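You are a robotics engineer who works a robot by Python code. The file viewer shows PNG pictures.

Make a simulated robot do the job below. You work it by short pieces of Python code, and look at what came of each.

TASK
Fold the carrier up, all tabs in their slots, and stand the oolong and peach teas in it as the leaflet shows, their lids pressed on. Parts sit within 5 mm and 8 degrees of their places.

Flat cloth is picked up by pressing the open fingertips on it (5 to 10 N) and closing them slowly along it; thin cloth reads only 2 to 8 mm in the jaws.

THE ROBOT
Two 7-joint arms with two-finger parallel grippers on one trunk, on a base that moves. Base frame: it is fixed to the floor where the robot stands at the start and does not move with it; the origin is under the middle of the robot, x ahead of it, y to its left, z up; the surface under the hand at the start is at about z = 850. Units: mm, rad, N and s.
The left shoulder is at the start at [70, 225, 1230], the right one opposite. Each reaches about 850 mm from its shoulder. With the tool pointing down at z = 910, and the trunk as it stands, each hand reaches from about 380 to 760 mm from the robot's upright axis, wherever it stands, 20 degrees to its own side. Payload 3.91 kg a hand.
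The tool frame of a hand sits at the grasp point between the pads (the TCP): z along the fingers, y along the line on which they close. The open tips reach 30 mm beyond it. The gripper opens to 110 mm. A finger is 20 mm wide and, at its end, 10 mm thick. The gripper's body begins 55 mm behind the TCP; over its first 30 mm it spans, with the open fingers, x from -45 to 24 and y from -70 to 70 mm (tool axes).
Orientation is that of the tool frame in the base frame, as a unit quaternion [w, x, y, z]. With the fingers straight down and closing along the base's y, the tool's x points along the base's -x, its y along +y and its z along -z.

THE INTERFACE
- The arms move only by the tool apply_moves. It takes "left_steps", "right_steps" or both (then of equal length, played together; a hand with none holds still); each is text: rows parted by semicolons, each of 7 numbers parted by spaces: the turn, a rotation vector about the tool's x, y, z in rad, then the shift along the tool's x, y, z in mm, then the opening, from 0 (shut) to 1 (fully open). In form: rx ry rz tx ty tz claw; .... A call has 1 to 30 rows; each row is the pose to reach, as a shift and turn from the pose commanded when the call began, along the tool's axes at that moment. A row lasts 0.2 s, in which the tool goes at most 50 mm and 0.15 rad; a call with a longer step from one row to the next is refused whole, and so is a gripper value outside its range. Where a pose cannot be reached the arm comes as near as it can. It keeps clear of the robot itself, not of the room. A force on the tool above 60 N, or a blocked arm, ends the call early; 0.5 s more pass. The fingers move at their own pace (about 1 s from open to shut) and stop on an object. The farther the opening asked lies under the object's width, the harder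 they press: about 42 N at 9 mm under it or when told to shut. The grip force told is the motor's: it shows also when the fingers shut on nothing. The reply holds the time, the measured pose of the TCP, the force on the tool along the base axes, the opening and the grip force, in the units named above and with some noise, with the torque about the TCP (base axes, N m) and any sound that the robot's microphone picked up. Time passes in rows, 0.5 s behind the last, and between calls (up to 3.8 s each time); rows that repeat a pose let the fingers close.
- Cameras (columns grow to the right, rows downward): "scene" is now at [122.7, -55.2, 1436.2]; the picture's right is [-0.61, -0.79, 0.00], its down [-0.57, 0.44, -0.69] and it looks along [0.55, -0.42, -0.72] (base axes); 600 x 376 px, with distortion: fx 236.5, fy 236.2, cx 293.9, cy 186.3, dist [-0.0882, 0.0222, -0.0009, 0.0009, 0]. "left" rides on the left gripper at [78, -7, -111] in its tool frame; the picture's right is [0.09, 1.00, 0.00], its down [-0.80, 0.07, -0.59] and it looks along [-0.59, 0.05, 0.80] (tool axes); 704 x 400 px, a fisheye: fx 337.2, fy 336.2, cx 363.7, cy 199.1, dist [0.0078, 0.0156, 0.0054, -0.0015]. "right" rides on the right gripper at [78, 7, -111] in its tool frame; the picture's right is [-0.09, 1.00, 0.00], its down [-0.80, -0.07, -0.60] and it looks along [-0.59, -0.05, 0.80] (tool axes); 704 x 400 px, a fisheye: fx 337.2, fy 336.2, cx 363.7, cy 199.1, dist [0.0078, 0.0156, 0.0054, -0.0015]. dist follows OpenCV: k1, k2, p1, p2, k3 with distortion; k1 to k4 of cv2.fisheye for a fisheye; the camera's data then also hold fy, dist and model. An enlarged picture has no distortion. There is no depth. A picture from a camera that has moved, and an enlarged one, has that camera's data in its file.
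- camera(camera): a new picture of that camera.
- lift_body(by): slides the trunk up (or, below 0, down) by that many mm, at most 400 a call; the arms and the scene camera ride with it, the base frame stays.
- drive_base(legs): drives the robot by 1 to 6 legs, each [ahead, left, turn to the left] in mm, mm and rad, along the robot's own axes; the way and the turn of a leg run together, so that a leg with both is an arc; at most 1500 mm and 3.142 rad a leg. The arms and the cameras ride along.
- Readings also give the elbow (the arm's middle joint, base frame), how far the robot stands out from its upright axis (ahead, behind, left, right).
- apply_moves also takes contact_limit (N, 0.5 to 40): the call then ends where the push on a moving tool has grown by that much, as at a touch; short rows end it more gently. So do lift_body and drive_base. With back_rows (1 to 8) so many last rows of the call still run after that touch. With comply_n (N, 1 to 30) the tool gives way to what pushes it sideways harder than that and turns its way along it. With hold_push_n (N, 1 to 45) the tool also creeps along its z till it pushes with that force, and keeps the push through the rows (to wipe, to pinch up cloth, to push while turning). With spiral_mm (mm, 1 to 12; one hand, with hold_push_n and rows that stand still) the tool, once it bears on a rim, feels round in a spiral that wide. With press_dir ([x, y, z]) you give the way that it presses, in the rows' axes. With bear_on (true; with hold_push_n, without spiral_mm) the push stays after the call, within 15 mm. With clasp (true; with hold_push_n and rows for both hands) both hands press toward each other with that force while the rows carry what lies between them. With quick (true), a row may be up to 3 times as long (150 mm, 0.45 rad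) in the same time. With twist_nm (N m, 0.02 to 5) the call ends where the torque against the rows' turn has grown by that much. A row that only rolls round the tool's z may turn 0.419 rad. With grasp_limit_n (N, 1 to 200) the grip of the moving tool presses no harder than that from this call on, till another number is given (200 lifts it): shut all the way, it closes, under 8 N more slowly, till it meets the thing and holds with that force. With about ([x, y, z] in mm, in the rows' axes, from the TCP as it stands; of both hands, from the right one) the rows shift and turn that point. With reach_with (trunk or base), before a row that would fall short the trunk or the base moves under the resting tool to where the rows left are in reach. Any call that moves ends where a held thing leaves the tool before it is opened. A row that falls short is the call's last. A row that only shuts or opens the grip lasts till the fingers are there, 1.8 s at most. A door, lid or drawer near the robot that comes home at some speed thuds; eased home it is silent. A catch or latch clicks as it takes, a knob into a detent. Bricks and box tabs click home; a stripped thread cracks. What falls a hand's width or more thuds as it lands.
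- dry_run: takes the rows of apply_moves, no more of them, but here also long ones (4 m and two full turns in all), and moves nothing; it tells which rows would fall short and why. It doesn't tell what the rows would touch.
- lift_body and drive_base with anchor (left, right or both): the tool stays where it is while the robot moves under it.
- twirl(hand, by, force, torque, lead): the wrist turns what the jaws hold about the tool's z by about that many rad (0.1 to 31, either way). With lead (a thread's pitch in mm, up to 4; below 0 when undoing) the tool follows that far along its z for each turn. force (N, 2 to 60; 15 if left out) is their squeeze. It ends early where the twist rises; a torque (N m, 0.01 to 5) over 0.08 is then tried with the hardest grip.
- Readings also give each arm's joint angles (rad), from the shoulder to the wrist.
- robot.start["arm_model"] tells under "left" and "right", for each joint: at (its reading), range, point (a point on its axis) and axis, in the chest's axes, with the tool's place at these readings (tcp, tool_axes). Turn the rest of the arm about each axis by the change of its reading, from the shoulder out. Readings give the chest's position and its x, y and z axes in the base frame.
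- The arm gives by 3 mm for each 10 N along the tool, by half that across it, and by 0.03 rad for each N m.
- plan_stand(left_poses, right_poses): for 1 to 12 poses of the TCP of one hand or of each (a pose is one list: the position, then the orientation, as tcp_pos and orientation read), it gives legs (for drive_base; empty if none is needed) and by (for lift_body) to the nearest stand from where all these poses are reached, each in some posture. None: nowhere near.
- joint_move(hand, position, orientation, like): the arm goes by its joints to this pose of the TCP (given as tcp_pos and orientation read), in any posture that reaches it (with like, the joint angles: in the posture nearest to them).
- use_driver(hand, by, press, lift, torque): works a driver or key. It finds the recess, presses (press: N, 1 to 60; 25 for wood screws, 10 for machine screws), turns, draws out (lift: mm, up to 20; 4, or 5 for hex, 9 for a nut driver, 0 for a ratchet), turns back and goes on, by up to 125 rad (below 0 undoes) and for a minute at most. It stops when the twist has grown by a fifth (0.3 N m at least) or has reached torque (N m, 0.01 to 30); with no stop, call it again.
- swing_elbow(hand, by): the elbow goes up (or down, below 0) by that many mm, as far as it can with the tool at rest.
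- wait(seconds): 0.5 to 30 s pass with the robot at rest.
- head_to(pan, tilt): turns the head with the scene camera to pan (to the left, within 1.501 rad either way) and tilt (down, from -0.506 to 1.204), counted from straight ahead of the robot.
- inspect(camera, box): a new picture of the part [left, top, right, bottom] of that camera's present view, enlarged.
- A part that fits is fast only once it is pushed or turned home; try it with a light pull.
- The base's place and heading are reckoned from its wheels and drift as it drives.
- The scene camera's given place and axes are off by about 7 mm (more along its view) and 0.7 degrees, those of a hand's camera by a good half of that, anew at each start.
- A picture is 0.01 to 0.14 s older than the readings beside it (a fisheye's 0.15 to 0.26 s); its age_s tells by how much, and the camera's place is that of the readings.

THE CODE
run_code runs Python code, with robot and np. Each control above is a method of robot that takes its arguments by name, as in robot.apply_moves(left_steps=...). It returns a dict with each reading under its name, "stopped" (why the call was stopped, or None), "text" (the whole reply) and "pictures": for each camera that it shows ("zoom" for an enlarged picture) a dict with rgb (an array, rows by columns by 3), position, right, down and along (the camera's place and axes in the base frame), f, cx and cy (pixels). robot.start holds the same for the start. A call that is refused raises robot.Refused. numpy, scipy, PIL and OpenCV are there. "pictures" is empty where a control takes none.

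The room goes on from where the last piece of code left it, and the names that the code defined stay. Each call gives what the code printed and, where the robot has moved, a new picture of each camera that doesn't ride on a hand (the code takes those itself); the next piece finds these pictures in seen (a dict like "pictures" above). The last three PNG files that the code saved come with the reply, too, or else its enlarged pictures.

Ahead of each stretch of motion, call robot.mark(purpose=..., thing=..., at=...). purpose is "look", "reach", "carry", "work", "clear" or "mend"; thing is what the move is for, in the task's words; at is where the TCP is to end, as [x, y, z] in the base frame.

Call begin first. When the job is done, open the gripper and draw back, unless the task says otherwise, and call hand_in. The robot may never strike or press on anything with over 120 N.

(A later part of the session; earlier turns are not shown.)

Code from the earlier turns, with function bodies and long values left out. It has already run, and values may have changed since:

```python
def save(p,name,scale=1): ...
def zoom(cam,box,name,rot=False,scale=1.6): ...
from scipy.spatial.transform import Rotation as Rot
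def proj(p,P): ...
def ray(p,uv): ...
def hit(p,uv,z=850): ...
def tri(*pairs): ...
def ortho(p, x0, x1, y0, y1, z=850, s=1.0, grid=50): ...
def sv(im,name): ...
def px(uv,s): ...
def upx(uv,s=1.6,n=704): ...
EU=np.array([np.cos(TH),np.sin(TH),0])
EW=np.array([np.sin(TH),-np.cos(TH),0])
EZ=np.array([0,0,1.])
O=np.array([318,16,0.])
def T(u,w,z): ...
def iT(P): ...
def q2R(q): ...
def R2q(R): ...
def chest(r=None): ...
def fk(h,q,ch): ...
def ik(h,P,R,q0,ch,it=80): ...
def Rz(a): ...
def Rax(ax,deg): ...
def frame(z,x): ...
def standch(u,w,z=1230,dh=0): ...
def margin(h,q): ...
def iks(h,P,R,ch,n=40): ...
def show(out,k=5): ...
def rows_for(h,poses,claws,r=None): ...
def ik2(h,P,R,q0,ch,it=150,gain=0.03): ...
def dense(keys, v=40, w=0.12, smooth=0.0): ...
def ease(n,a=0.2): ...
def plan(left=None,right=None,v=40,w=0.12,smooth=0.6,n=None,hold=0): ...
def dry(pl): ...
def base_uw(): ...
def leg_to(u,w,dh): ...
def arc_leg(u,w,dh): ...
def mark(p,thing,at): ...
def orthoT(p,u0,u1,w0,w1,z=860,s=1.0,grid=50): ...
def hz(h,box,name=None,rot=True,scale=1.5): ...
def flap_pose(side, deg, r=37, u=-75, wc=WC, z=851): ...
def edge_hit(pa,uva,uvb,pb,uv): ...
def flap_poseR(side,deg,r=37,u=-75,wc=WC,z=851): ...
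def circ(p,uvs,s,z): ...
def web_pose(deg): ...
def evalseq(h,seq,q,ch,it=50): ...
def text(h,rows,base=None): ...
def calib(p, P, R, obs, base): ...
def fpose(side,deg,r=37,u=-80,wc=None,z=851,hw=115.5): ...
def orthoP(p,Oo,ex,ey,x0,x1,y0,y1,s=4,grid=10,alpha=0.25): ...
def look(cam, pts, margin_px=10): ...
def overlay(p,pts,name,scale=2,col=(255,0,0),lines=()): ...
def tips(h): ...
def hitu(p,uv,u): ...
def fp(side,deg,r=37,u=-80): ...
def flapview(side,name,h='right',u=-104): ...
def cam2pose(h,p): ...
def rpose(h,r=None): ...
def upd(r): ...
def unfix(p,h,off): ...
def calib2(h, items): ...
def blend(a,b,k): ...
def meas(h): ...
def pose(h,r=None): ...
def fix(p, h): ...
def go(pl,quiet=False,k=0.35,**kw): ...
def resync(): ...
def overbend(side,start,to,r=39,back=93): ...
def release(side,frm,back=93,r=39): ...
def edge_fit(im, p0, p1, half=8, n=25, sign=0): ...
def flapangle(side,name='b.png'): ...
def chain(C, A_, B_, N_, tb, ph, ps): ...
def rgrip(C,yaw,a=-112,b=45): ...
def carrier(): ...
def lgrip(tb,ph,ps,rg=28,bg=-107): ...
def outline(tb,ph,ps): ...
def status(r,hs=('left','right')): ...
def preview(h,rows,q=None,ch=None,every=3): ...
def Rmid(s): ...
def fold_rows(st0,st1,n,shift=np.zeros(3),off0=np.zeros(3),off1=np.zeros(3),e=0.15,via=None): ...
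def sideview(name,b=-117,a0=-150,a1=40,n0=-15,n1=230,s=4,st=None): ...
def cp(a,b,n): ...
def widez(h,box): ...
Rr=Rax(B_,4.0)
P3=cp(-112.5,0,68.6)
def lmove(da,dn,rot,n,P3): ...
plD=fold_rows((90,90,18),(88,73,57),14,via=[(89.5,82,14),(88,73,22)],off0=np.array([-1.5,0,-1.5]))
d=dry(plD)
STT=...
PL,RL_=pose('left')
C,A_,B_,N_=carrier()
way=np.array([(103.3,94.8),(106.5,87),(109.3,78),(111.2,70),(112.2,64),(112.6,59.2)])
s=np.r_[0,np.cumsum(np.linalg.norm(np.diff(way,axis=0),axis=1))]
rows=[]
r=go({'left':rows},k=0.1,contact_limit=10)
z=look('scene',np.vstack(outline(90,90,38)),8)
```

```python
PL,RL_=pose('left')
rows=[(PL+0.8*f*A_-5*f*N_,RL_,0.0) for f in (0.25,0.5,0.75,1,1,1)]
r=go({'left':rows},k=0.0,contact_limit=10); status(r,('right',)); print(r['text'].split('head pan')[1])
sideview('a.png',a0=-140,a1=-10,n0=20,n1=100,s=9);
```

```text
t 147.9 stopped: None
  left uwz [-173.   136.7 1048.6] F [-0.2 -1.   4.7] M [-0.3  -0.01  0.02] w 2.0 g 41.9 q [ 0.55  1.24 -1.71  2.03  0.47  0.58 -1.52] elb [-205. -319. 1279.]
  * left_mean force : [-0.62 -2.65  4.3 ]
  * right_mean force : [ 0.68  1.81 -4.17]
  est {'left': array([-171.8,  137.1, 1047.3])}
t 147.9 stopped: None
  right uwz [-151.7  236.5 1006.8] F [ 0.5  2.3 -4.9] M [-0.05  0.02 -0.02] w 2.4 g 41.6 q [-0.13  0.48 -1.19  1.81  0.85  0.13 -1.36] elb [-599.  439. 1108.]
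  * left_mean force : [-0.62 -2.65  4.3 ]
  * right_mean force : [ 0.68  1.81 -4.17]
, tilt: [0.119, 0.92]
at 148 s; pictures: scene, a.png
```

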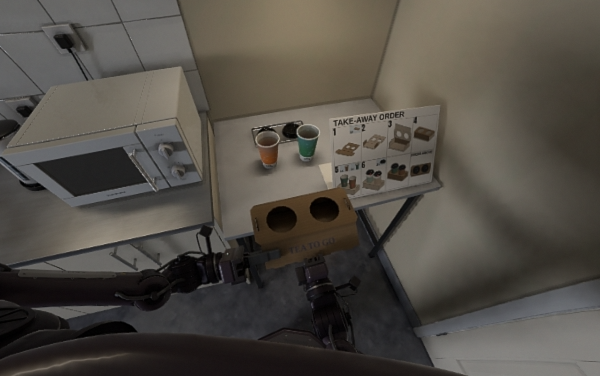

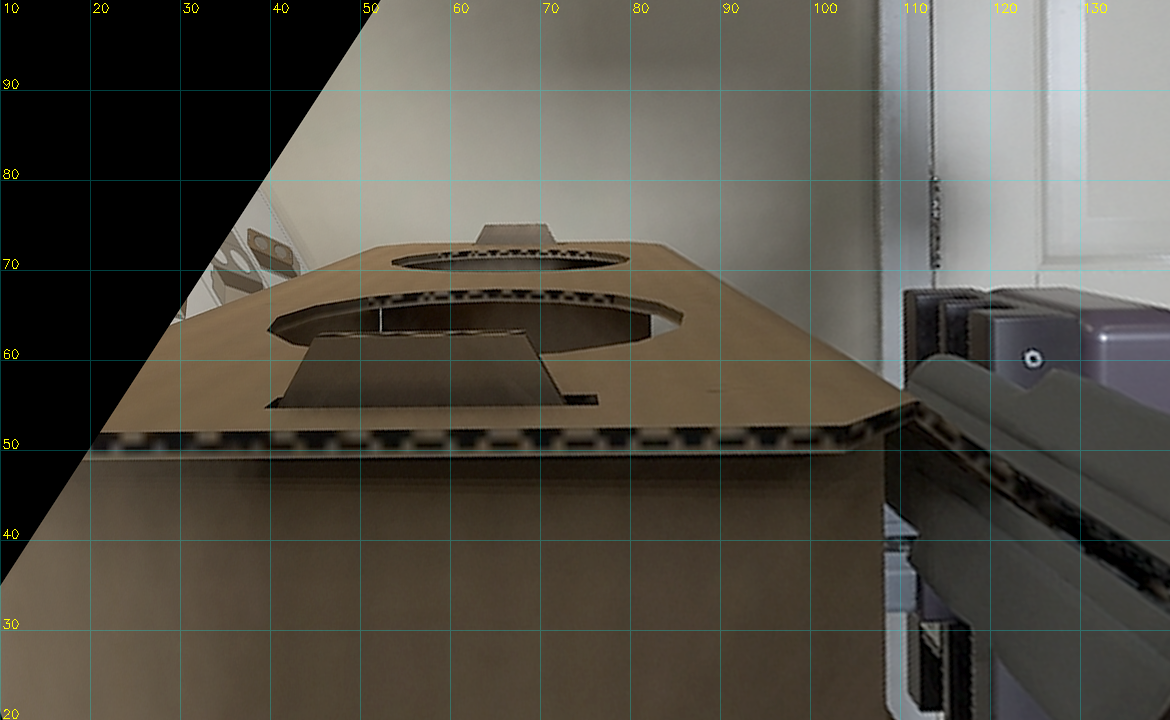

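```python
PL,RL_=pose('left')
rows=[(PL+1.5*f*A_-5*f*N_,RL_,0.0) for f in (0.33,0.66,1,1,1)]
r=go({'left':rows},k=0.0,contact_limit=12); status(r,('right',)); print(r['text'].split('head pan')[1]); print([k for k in r])
sideview('a.png',a0=-140,a1=-10,n0=20,n1=100,s=9);
```

```text
t 149.2 stopped: None
  left uwz [-170.8  136.6 1046.4] F [-3.5 -1.4  9.1] M [-0.56  0.15 -0.03] w 2.2 g 42.3 q [ 0.58  1.23 -1.76  2.01  0.5   0.59 -1.52] elb [-200. -315. 1281.]
  * left_mean force : [-2.86 -2.47  8.7 ]
  * right_mean force : [ 2.62  2.43 -8.79]
  est {'left': array([-170.3,  137.1, 1042.3])}
t 149.2 stopped: None
  right uwz [-150.5  237.7 1004.3] F [ 2.4  1.8 -9.3] M [-0.21 -0.08 -0.16] w 2.4 g 41.7 q [-0.13  0.47 -1.19  1.81  0.85  0.12 -1.37] elb [-602.  438. 1106.]
  * left_mean force : [-2.86 -2.47  8.7 ]
  * right_mean force : [ 2.62  2.43 -8.79]
, tilt: [0.119, 0.92]
['stopped', 'text', 't', 'left_tcp_pos', 'left_orientation', 'left_wrist_force', 'left_mean force', 'left_ft_torque', 'left_gripper_width', 'left_grasp_force', 'left_joint angles', 'left_elbow', 'right_tcp_pos', 'right_orientation', 'right_wrist_force', 'right_mean force', 'right_ft_torque', 'right_gripper_width', 'right_grasp_force', 'right_joint angles', 'right_elbow', "left joints allow a turn about the tool's z of", 'trunk travel left (down, up)', 'robot x, y, heading', 'stands out', 'chest position', 'chest axes', 'head pan, tilt', 'pictures']
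at 149 s; pictures: scene, a.png
```

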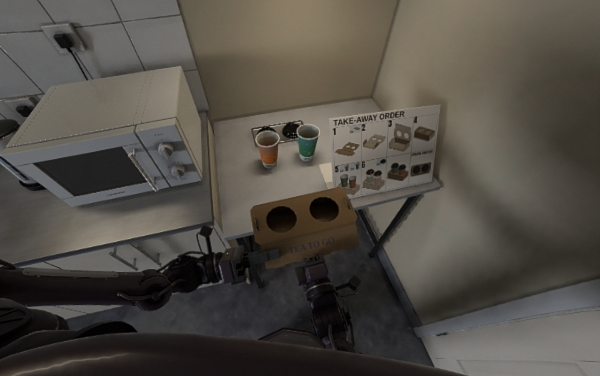

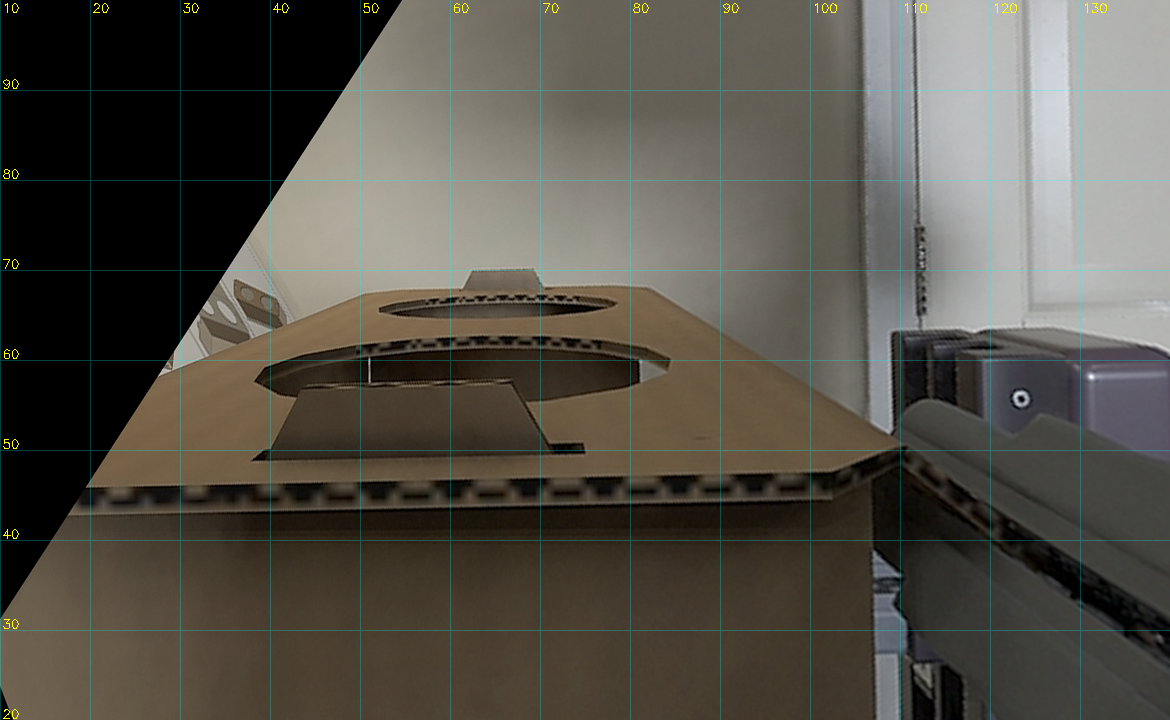

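```python
PL,RL_=pose('left')
rows=[(PL-2.3*f*A_+13.5*f*N_,RL_,0.0) for f in (0.3,0.6,0.85,1,1,1)]
r=go({'left':rows},k=0.0); status(r,('right',)); print(r['text'].split('head pan')[1])
sideview('a.png',a0=-140,a1=-10,n0=20,n1=100,s=9);
```

```text
t 150.7 stopped: None
  left uwz [-171.7  137.5 1054.6] F [-0.4  0.9 -1. ] M [-0.18 -0.09  0.04] w 2.1 g 41.7 q [ 0.6   1.26 -1.75  2.06  0.47  0.56 -1.51] elb [-203. -319. 1288.]
  * left_mean force : [ 0.47  0.67 -0.35]
  * right_mean force : [-0.49 -0.42 -0.08]
  est {'left': array([-172.5,  137.1, 1055.8])}
t 150.7 stopped: None
  right uwz [-151.4  236.2 1007.4] F [ 0.5 -1.1  0.2] M [0.15 0.09 0.01] w 2.4 g 42.3 q [-0.13  0.48 -1.19  1.82  0.85  0.13 -1.36] elb [-604.  436. 1106.]
  * left_mean force : [ 0.47  0.67 -0.35]
  * right_mean force : [-0.49 -0.42 -0.08]
, tilt: [0.119, 0.92]
at 151 s; pictures: scene, a.png
```

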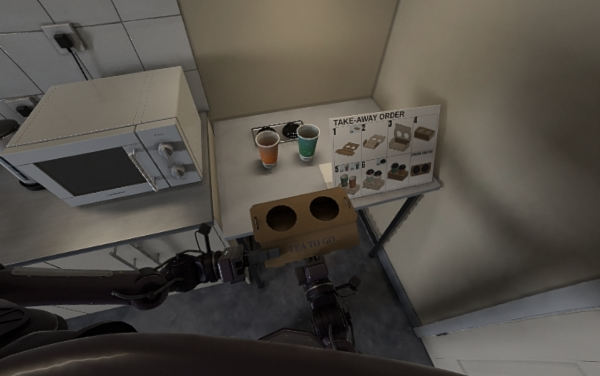

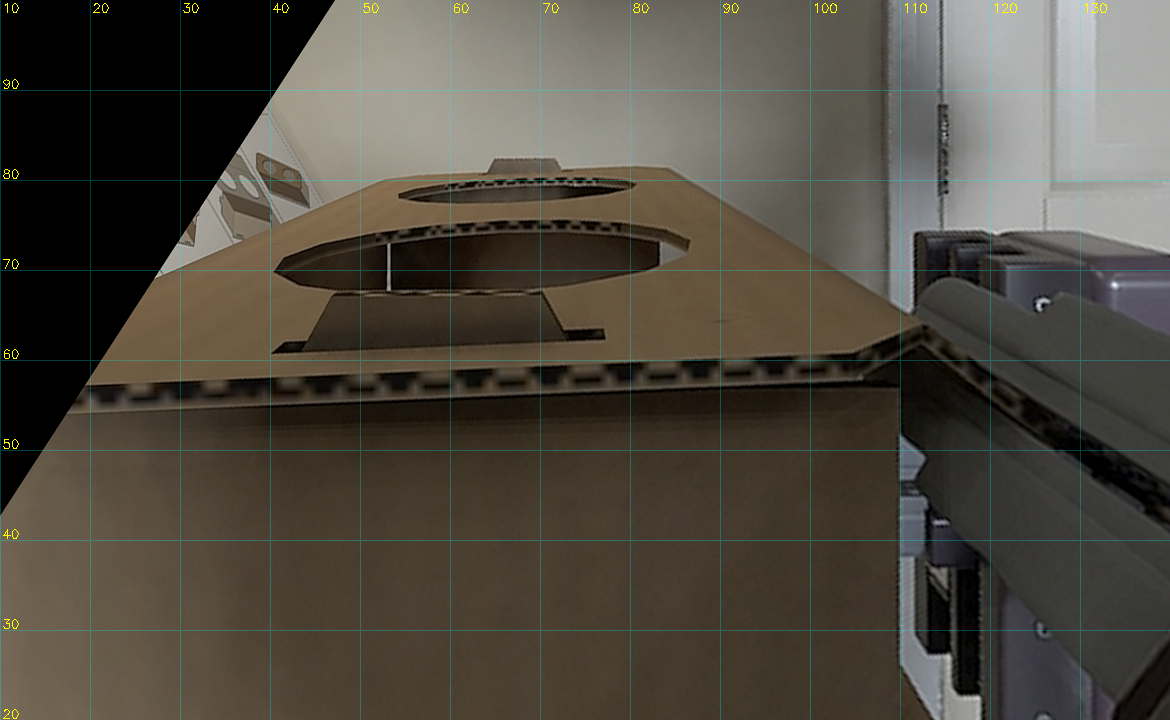

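```python
PL,RL_=pose('left'); PR,RR=pose('right'); C,A_,B_,N_=carrier(); print(iT(C))
D=T(72,245,853.5)-C
mark('carry','carrier',PR+D)
keys=[0.75*(D@EU)*EU+0.45*D[2]*EZ,(D@EU)*EU+(D@EW)*EW+0.85*D[2]*EZ,D]
pl=plan(right=[(PR+k,RR,0.0) for k in keys],v=20,smooth=0.8,hold=1)
n=len(pl['right'])
pl['left']=[(PL+(p-PR)-1.5*N_*min(1,(i+1)/n),RL_,0.0) for i,(p,_,_) in enumerate(pl['right'])]
preview('left',pl['left'],every=5); preview('right',pl['right'],every=5)
d=dry(pl)
if 'every row' in d['text']:
    r=go(pl,k=0.15)
    sideview('a.png',a0=-140,a1=-10,n0=-10,n1=100,s=8);
    z=look('scene',np.vstack(outline(90,90,38)),25); overlay(z,[],'b.png',2);
    C,A_,B_,N_=carrier()
    z=look('right',[cp(-72,-10,-25),cp(-72,50,-25),cp(-72,-10,15),cp(-72,50,15)]); sv(orthoP(z,T(0,0,0),EW,EZ,220,310,825,875,11),'c.png')
```

```text
[ -39.82  244.46 1008.24]
0 [-168.  137. 1052.] [ 0.6   1.24 -1.74  2.03  0.47  0.56 -1.5 ] e0.0 elb [-199. -321. 1282.] j5 [-194. -117. 1082.] j6 [-167.  -53. 1053.]
5 [-103.  137.  997.] [ 0.59  1.08 -1.68  1.7   0.5   0.69 -1.36] e0.0 elb [-184. -290. 1246.] j5 [-139. -111. 1028.] j6 [-102.  -53.  997.]
10 [-62. 138. 917.] [ 0.5   0.83 -1.6   1.25  0.56  0.88 -1.26] e0.0 elb [-186. -239. 1188.] j5 [-109. -100.  950.] j6 [-61. -52. 918.]
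13 [-61. 138. 900.] [ 0.47  0.77 -1.57  1.15  0.57  0.92 -1.25] e0.0 elb [-190. -227. 1175.] j5 [-109.  -98.  933.] j6 [-60. -52. 900.]
0 [-146.  235. 1005.] [-0.12  0.46 -1.17  1.79  0.84  0.12 -1.34] e0.0 elb [-597.  430. 1105.] j5 [-411.  233. 1014.] j6 [-336.  235. 1005.]
5 [-81. 235. 950.] [ 0.    0.27 -1.11  1.44  0.75  0.2  -1.22] e0.0 elb [-544.  394. 1087.] j5 [-344.  231.  964.] j6 [-271.  235.  950.]
10 [-40. 235. 871.] [ 0.11  0.02 -1.03  0.89  0.72  0.43 -1.08] e0.0 elb [-484.  337. 1084.] j5 [-298.  221.  899.] j6 [-230.  236.  871.]
13 [-38. 235. 853.] [ 0.13 -0.05 -1.    0.75  0.71  0.52 -1.06] e0.0 elb [-470.  321. 1086.] j5 [-294.  218.  886.] j6 [-228.  236.  854.]
dry(14 rows): every row is in reach
t 153.5 stopped: None
  right uwz [-38.3 237.8 852.2] F [-0.3 -1.5 -0.2] M [0.09 0.05 0.  ] w 2.4 g 42.1 q [ 0.12 -0.04 -1.    0.78  0.72  0.51 -1.07] elb [-473.  326. 1084.]
  left uwz [-60.1 137.6 900. ] F [ 1.3  2.1 -0.3] M [-0.21 -0.07  0.03] w 2.1 g 42.2 q [ 0.47  0.78 -1.56  1.18  0.56  0.92 -1.28] elb [-192. -230. 1177.]
  est {'right': array([-38.3, 235.6, 853.2]), 'left': array([-60.7, 137.6, 899.6])}
at 154 s; pictures: scene, a.png, b.png, c.png
```

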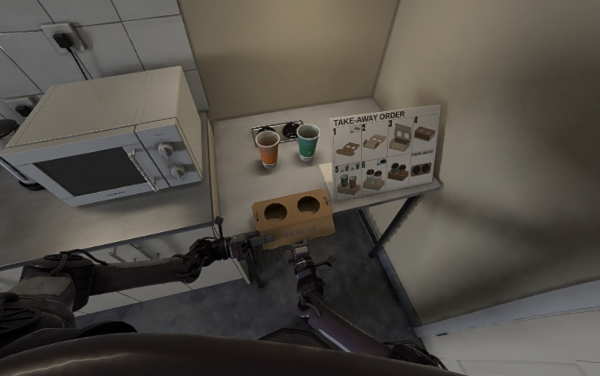

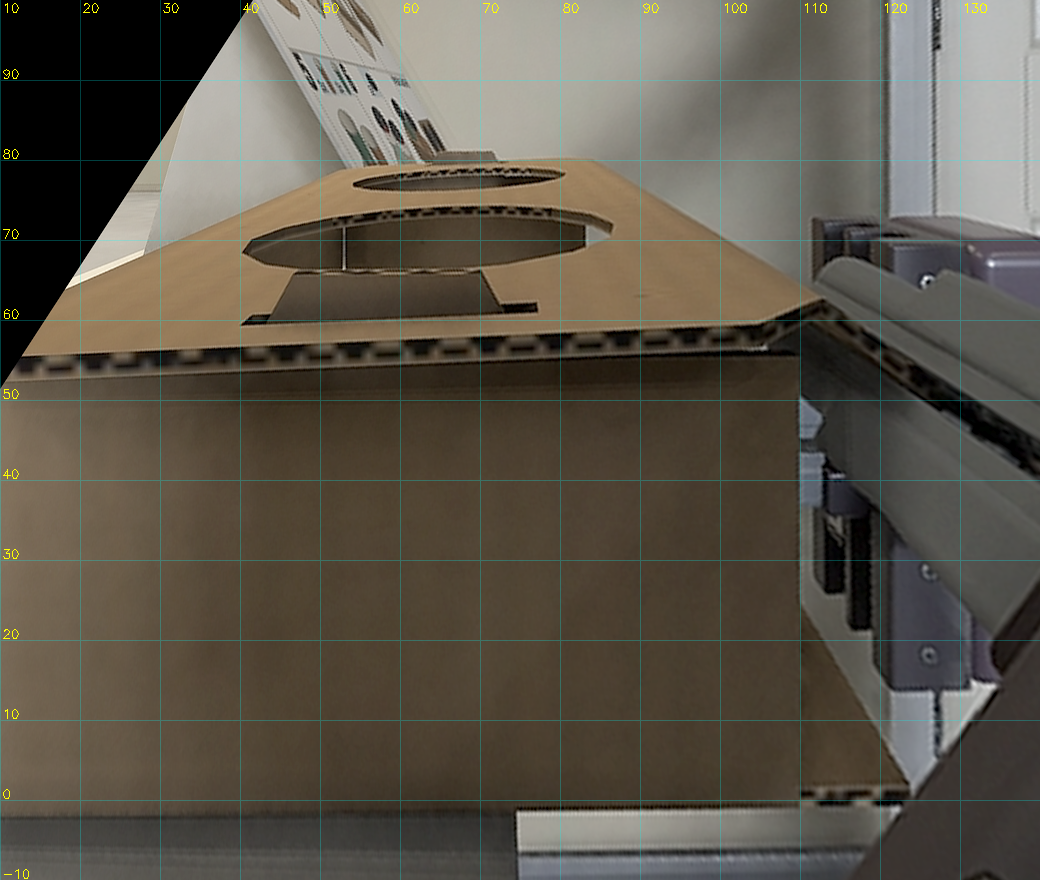

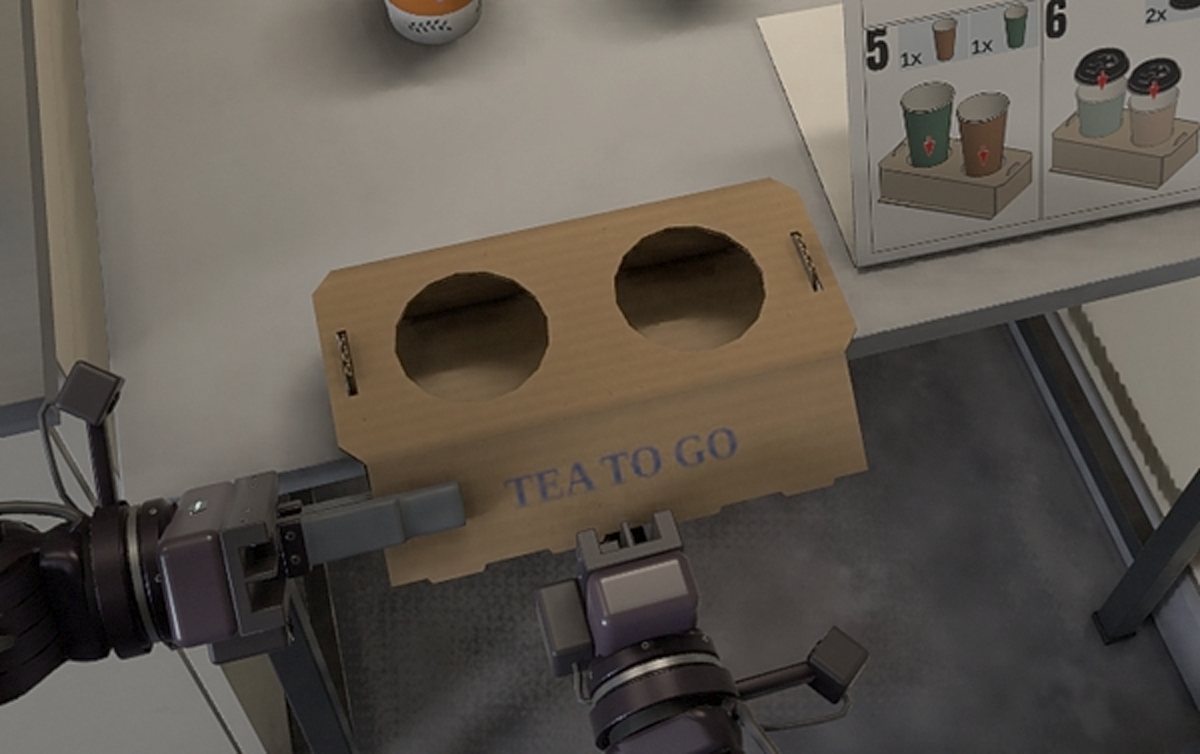

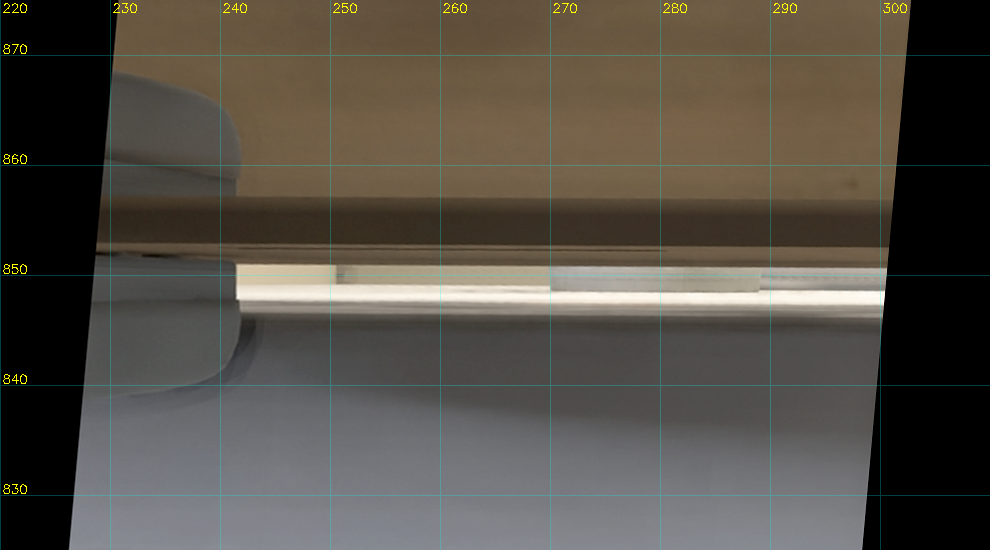

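```python
PL,RL_=pose('left'); PR,RR=pose('right')
fs=(0.2,0.4,0.6,0.8,1,1,1)
pl={'left':[(PL-6.5*f*EZ,RL_,0.0) for f in fs],'right':[(PR-6*f*EZ,RR,0.0) for f in fs]}
r=go(pl,k=0.15,contact_limit=2.5)
sideview('a.png',a0=-140,a1=-10,n0=-10,n1=100,s=8);
C,A_,B_,N_=carrier()
z=look('right',[cp(-72,-10,-25),cp(-72,50,-25),cp(-72,-10,15),cp(-72,50,15)]); sv(orthoP(z,T(0,0,0),EW,EZ,220,310,825,875,11),'c.png')
```

```text
t 154.8 stopped: stopped in row 4 (right hand): the force on the tool changed by as much as was asked; the commanded pose now lies on the row's line, as far along as the tool got
  left uwz [-60.5 138.5 897.4] F [-0.3  0.1 -0.6] M [-0.16 -0.07 -0.03] w 2.1 g 41.7 q [ 0.46  0.78 -1.56  1.17  0.56  0.93 -1.28] elb [-194. -228. 1174.]
  right uwz [-37.9 237.8 852.3] F [-0.7 -0.5  0.3] M [ 0.14  0.1  -0.01] w 2.4 g 41.6 q [ 0.13 -0.04 -1.    0.77  0.72  0.52 -1.07] elb [-472.  326. 1083.]
  * stopped in row 4 (right hand) : the force on the tool changed by as much as was asked; the commanded pose now lies on the row's line, as far along as the tool got
  est {'left': array([-60.3, 138.2, 897. ]), 'right': array([-37.7, 237.7, 852. ])}
at 155 s; pictures: scene, a.png, c.png
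```

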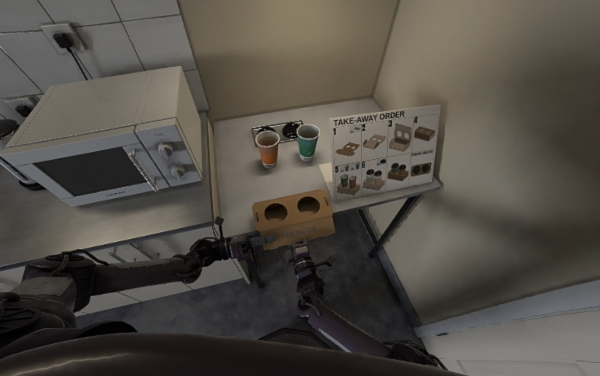

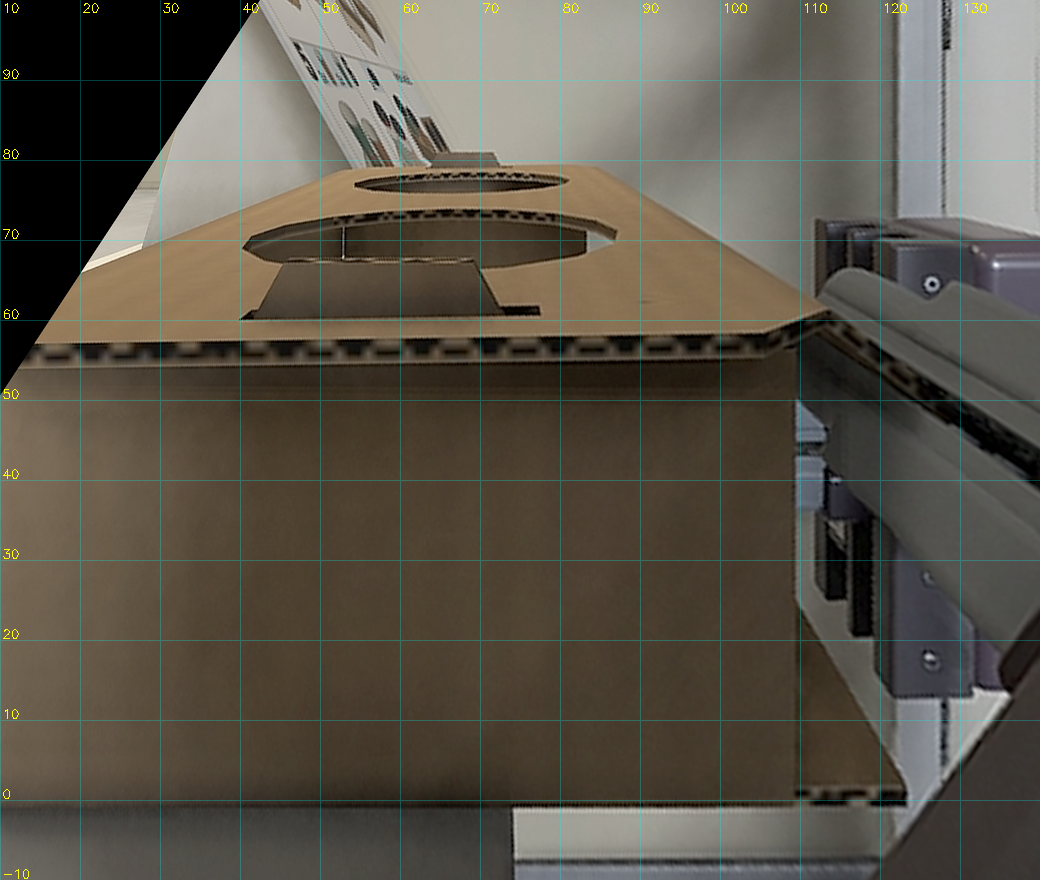

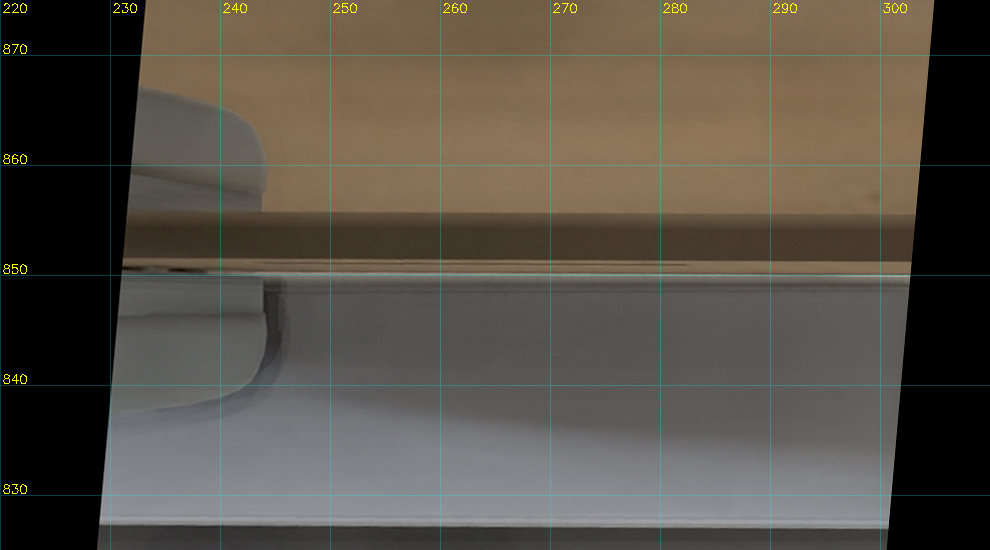

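```python
BOX=carrier(); C,A_,B_,N_=BOX; print(iT(C))
def carrier(): return BOX
PR,RR=pose('right')
RW=frame(-N_,-A_)
Pw=cp(-57,0,66)
def Rm(s): return Rax(EW,-90*s)@RR@Rot.from_rotvec([0,0,np.pi/2*s]).as_matrix()
print([np.round(np.array([v@EU,v@EW,v[2]]),2) for v in Rm(1).T])
```

```text
[ 72.76 247.22 852.01]
[array([-1.,  0.,  0.]), array([-0., -1.,  0.]), array([-0., -0., -1.])]
at 155 s; pictures: none, as the robot has not moved
```

```python
mark('reach','top of the carrier',Pw)
pl=plan(right=[(PR-EU*98,RR,0.09),(T(-165,255,915),Rm(0.3),0.2),(T(-100,255,1000),Rm(0.68),0.45),(Pw+N_*55,RW,0.58)],v=35,w=0.125,smooth=0.6,hold=1)
pl['right']=[(PR,RR,0.09)]+[(p,R,max(c,0.09)) for p,R,c in pl['right']]
preview('right',pl['right'],every=2)
d=dry(pl)
if 'every row' in d['text'] and len(pl['right'])<=30:
    r=go(pl); status(r,('left',))
    zr=hz('right',[170,0,550,280],'b.png')
    sv(orthoT(zr,-100,80,110,380,913.3,4,grid=20),'c.png')
    sideview('a.png',a0=-140,a1=-10,n0=-10,n1=100,s=8);
```

```text
0 [-38. 238. 852.] [ 0.13 -0.04 -1.    0.76  0.71  0.51 -1.07] e0.0 elb [-470.  324. 1084.] j5 [-293.  221.  885.] j6 [-228.  239.  853.]
2 [-58. 238. 852.] [ 0.08  0.01 -1.02  0.84  0.73  0.5  -1.07] e0.0 elb [-489.  332. 1081.] j5 [-314.  222.  885.] j6 [-248.  239.  853.]
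4 [-106.  238.  852.] [-0.02  0.11 -1.06  0.99  0.78  0.49 -1.09] e0.0 elb [-529.  348. 1079.] j5 [-362.  222.  885.] j6 [-296.  239.  853.]
6 [-141.  241.  865.] [-0.12  0.25 -1.08  1.27  0.77  0.32 -1.08] e0.0 elb [-573.  376. 1085.] j5 [-399.  229.  913.] j6 [-331.  239.  884.]
8 [-153.  248.  888.] [-0.19  0.37 -1.04  1.56  0.68  0.03 -1.02] e0.0 elb [-602.  401. 1096.] j5 [-407.  241.  963.] j6 [-335.  243.  940.]
10 [-162.  254.  912.] [-0.23  0.45 -0.98  1.79  0.59 -0.25 -0.92] e0.0 elb [-620.  419. 1107.] j5 [-406.  257. 1009.] j6 [-333.  253.  994.]
12 [-149.  255.  936.] [-0.23  0.39 -0.91  1.92  0.55 -0.56 -0.86] e0.0 elb [-614.  405. 1101.] j5 [-378.  252. 1051.] j6 [-303.  250. 1047.]
14 [-130.  255.  961.] [-0.18  0.27 -0.85  1.97  0.56 -0.88 -0.83] e0.0 elb [-589.  378. 1089.] j5 [-337.  243. 1090.] j6 [-263.  247. 1097.]
16 [-111.  255.  985.] [-0.08  0.14 -0.8   1.96  0.63 -1.19 -0.82] e0.0 elb [-546.  354. 1080.] j5 [-290.  236. 1127.] j6 [-218.  251. 1142.]
18 [-83. 254. 996.] [ 0.11  0.04 -0.8   1.82  0.73 -1.45 -0.74] e0.0 elb [-482.  348. 1083.] j5 [-230.  229. 1147.] j6 [-162.  252. 1169.]
20 [-43. 251. 987.] [ 0.31 -0.1  -0.78  1.53  0.76 -1.6  -0.61] e0.0 elb [-416.  332. 1100.] j5 [-158.  219. 1150.] j6 [ -91.  245. 1171.]
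22 [ -8. 248. 979.] [ 0.47 -0.24 -0.68  1.22  0.74 -1.66 -0.5 ] e0.0 elb [-363.  308. 1129.] j5 [ -94.  215. 1153.] j6 [ -26.  244. 1168.]
24 [ 12. 247. 974.] [ 0.57 -0.33 -0.58  1.01  0.67 -1.66 -0.41] e0.0 elb [-334.  294. 1153.] j5 [ -59.  217. 1156.] j6 [  10.  246. 1164.]
26 [ 16. 247. 973.] [ 0.59 -0.34 -0.55  0.97  0.61 -1.66 -0.35] e0.0 elb [-329.  293. 1157.] j5 [ -53.  221. 1157.] j6 [  17.  246. 1163.]
dry(27 rows): right hand would fall short: row 22, 23, 24, 25, 26, 27 (row 22: the arm would meet the robot's body; short by 13.0 mm and 0.07 rad; another posture of the arm reaches the last pose; with reach_with the robot looks for a place from which the rows are in reach)
at 155 s; pictures: scene
```

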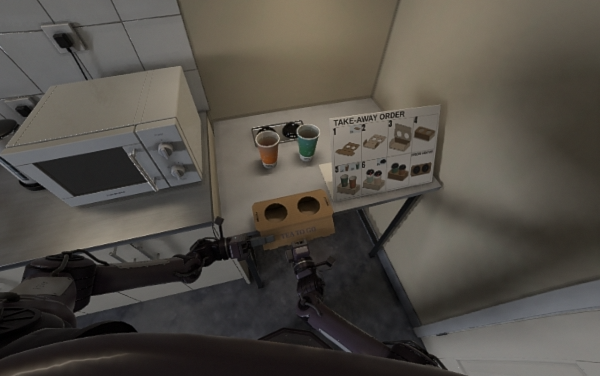

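```python
for tilt in (15,22,30):
    RW=Rax(B_,tilt)@frame(-N_,-A_); s1=1-tilt/90
    def Rm2(s): return Rax(EW,-90*s*s1)@RR@Rot.from_rotvec([0,0,np.pi/2*s]).as_matrix()
    pl=plan(right=[(PR-EU*98,RR,0.09),(T(-165,258,915),Rm2(0.33),0.2),(T(-105,258,990),Rm2(0.72),0.45),(Pw-RW[:,2]*55,RW,0.58)],v=35,w=0.125,smooth=0.6,hold=1)
    pl['right']=[(PR,RR,0.09)]+[(p,R,max(c,0.09)) for p,R,c in pl['right']]
    print(tilt,np.round([RW[:,2]@EU,RW[2,2]],2)); dry({'right':pl['right']+[(Pw,RW,0.5)]})
```

```text
15 [ 0.25 -0.97]
dry(26 rows): every row is in reach
22 [ 0.37 -0.93]
dry(26 rows): every row is in reach
30 [ 0.5  -0.87]
dry(25 rows): every row is in reach
at 155 s; pictures: scene
```

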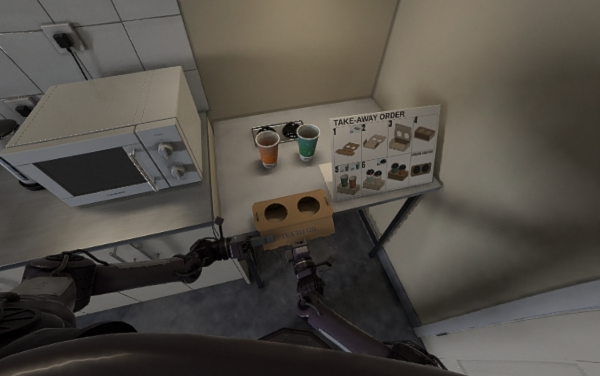

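```python
tilt=25; RW=Rax(B_,tilt)@frame(-N_,-A_); s1=1-tilt/90; Pw=cp(-60,0,66)
pl=plan(right=[(PR-EU*98,RR,0.09),(T(-165,258,915),Rm2(0.33),0.2),(T(-105,258,990),Rm2(0.72),0.45),(Pw-RW[:,2]*50,RW,0.58)],v=35,w=0.125,smooth=0.6,hold=1)
pl['right']=[(PR,RR,0.09)]+[(p,R,max(c,0.09)) for p,R,c in pl['right']]
d=dry(pl)
if 'every row' in d['text'] and len(pl['right'])<=30:
    r=go(pl); status(r,('left',))
    zr=hz('right',[170,0,550,280],'b.png')
    sv(orthoT(zr,-100,80,110,380,913.3,4,grid=20),'c.png')
    sideview('a.png',a0=-140,a1=-10,n0=-10,n1=100,s=8);
```

```text
dry(24 rows): every row is in reach
t 161.1 stopped: None
  right uwz [ -9.6 246.7 963.2] F [-0.7 -0.3 -0.5] M [ 0.03 -0.01 -0.01] w 64.4 g 0.0 q [ 0.21 -0.13 -0.66  1.51  0.41 -1.31 -0.13] elb [-439.  320. 1094.]
  est {'right': array([ -8.5, 246.4, 963.6])}
t 161.1 stopped: None
  left uwz [-60.7 136.5 897.6] F [-0.1  0.   1.5] M [-0.08  0.07 -0.05] w 2.1 g 42.0 q [ 0.46  0.78 -1.56  1.17  0.56  0.93 -1.28] elb [-193. -224. 1175.]
at 161 s; pictures: scene, b.png, c.png, a.png
```

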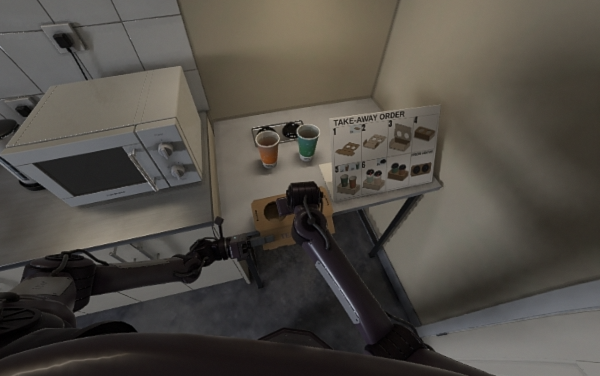

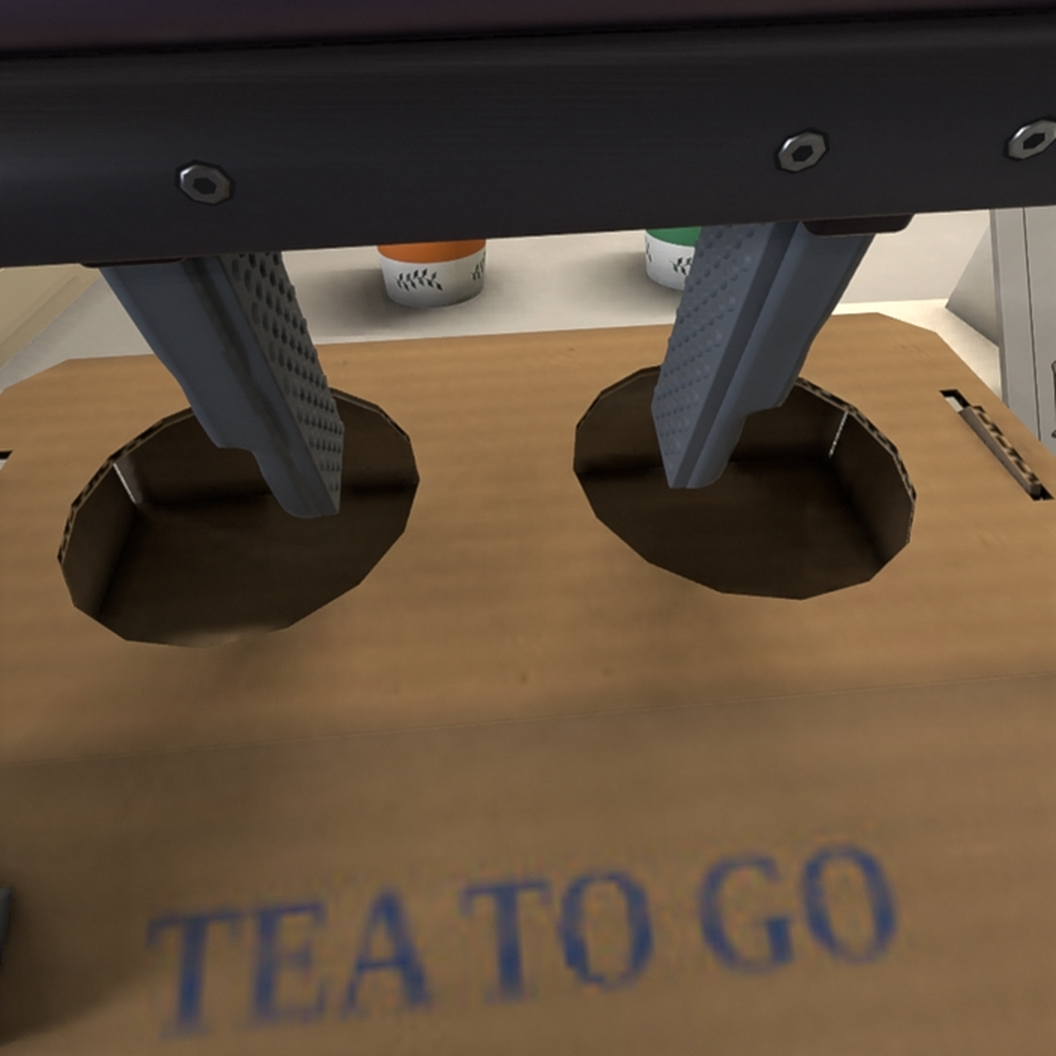

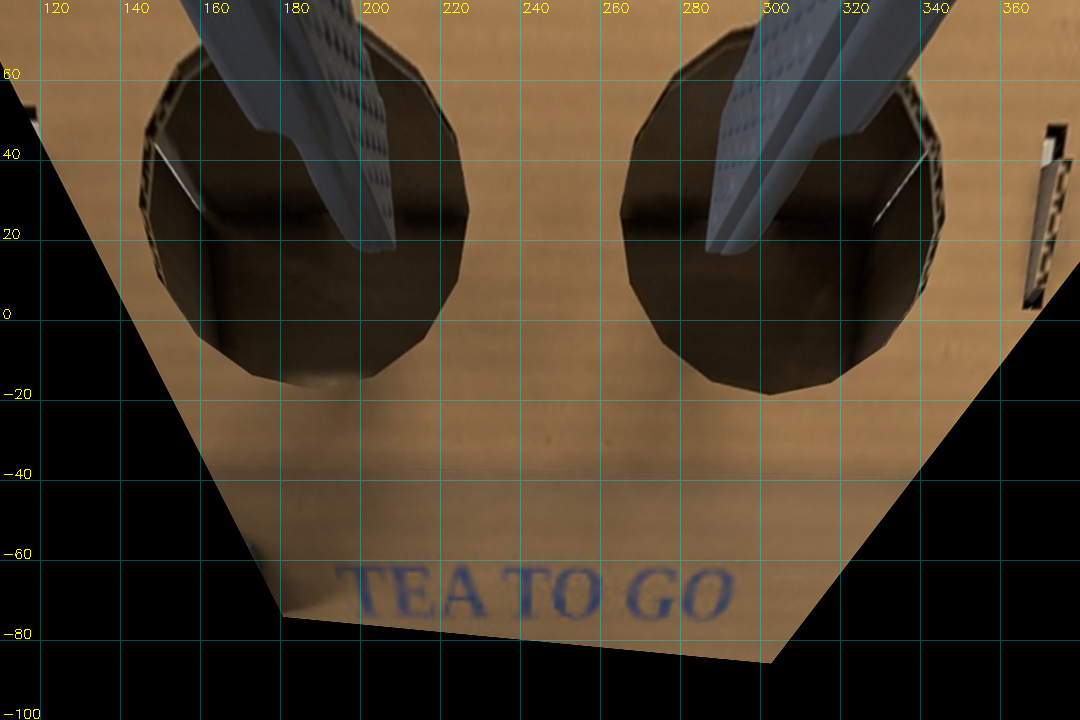

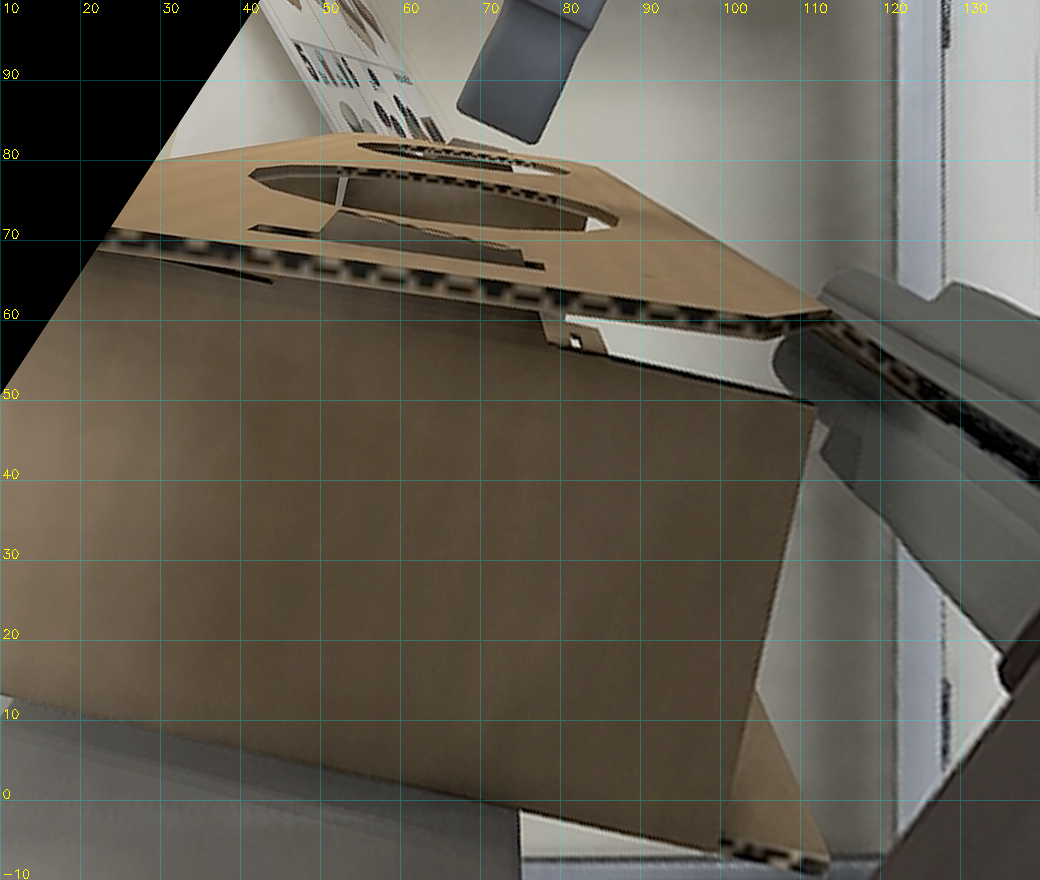

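```python
Pg=T(13.7,246,925.7)
rows=plan(right=[(Pg,RW,0.48)],v=15)['right']+[(Pg,RW,0.0)]
r=go({'right':rows},grasp_limit_n=30,k=0.2); status(r,('left',))
sideview('a.png',a0=-140,a1=-10,n0=-10,n1=100,s=8);
mark('mend','top of the carrier',T(14,246,918))
PR,RR=pose('right'); P3=T(-38,246,912.3)
rows=[(P3+Rax(B_,-7.2*f)@(PR-P3),Rax(B_,-7.2*f)@RR,0.0) for f in (0.15,0.35,0.55,0.75,0.9,1,1,1)]
r=go({'right':rows},contact_limit=8,k=0.1); status(r,('left',))
sideview('b.png',a0=-140,a1=-10,n0=-10,n1=100,s=8);
```

```text
t 165.3 stopped: None
  right uwz [ 12.3 245.9 925.7] F [ 0.6 -1.2  1. ] M [0.   0.05 0.  ] w 38.0 g 24.9 q [ 0.28 -0.12 -0.64  1.33  0.15 -1.2   0.13] elb [-419.  323. 1100.]
  est {'right': array([ 13.4, 245.9, 925.7])}
t 165.3 stopped: None
  left uwz [-60.2 136.6 897.6] F [-0.1  0.7  1.1] M [-0.14 -0.02 -0.04] w 2.1 g 42.5 q [ 0.46  0.78 -1.56  1.17  0.56  0.92 -1.28] elb [-193. -224. 1175.]
t 167.5 stopped: None
  right uwz [ 15.7 246.6 919.8] F [-1.2 -2.8  0.7] M [-0.13  0.16 -0.04] w 38.0 g 24.4 q [ 0.38 -0.12 -0.61  1.23 -0.14 -1.3   0.39] elb [-399.  338. 1110.]
  * left_mean force : [1.34 2.59 1.97]
  * right_mean force : [-0.88 -2.51 -0.34]
  est {'right': array([ 14.7, 246. , 919.2])}
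t 167.5 stopped: None
  left uwz [-60.2 138.3 897.3] F [2.8 1.2 1.3] M [-0.1  -0.05  0.01] w 2.1 g 41.7 q [ 0.46  0.78 -1.56  1.16  0.56  0.92 -1.28] elb [-192. -226. 1176.]
  * left_mean force : [1.34 2.59 1.97]
  * right_mean force : [-0.88 -2.51 -0.34]
at 168 s; pictures: scene, a.png, b.png
```

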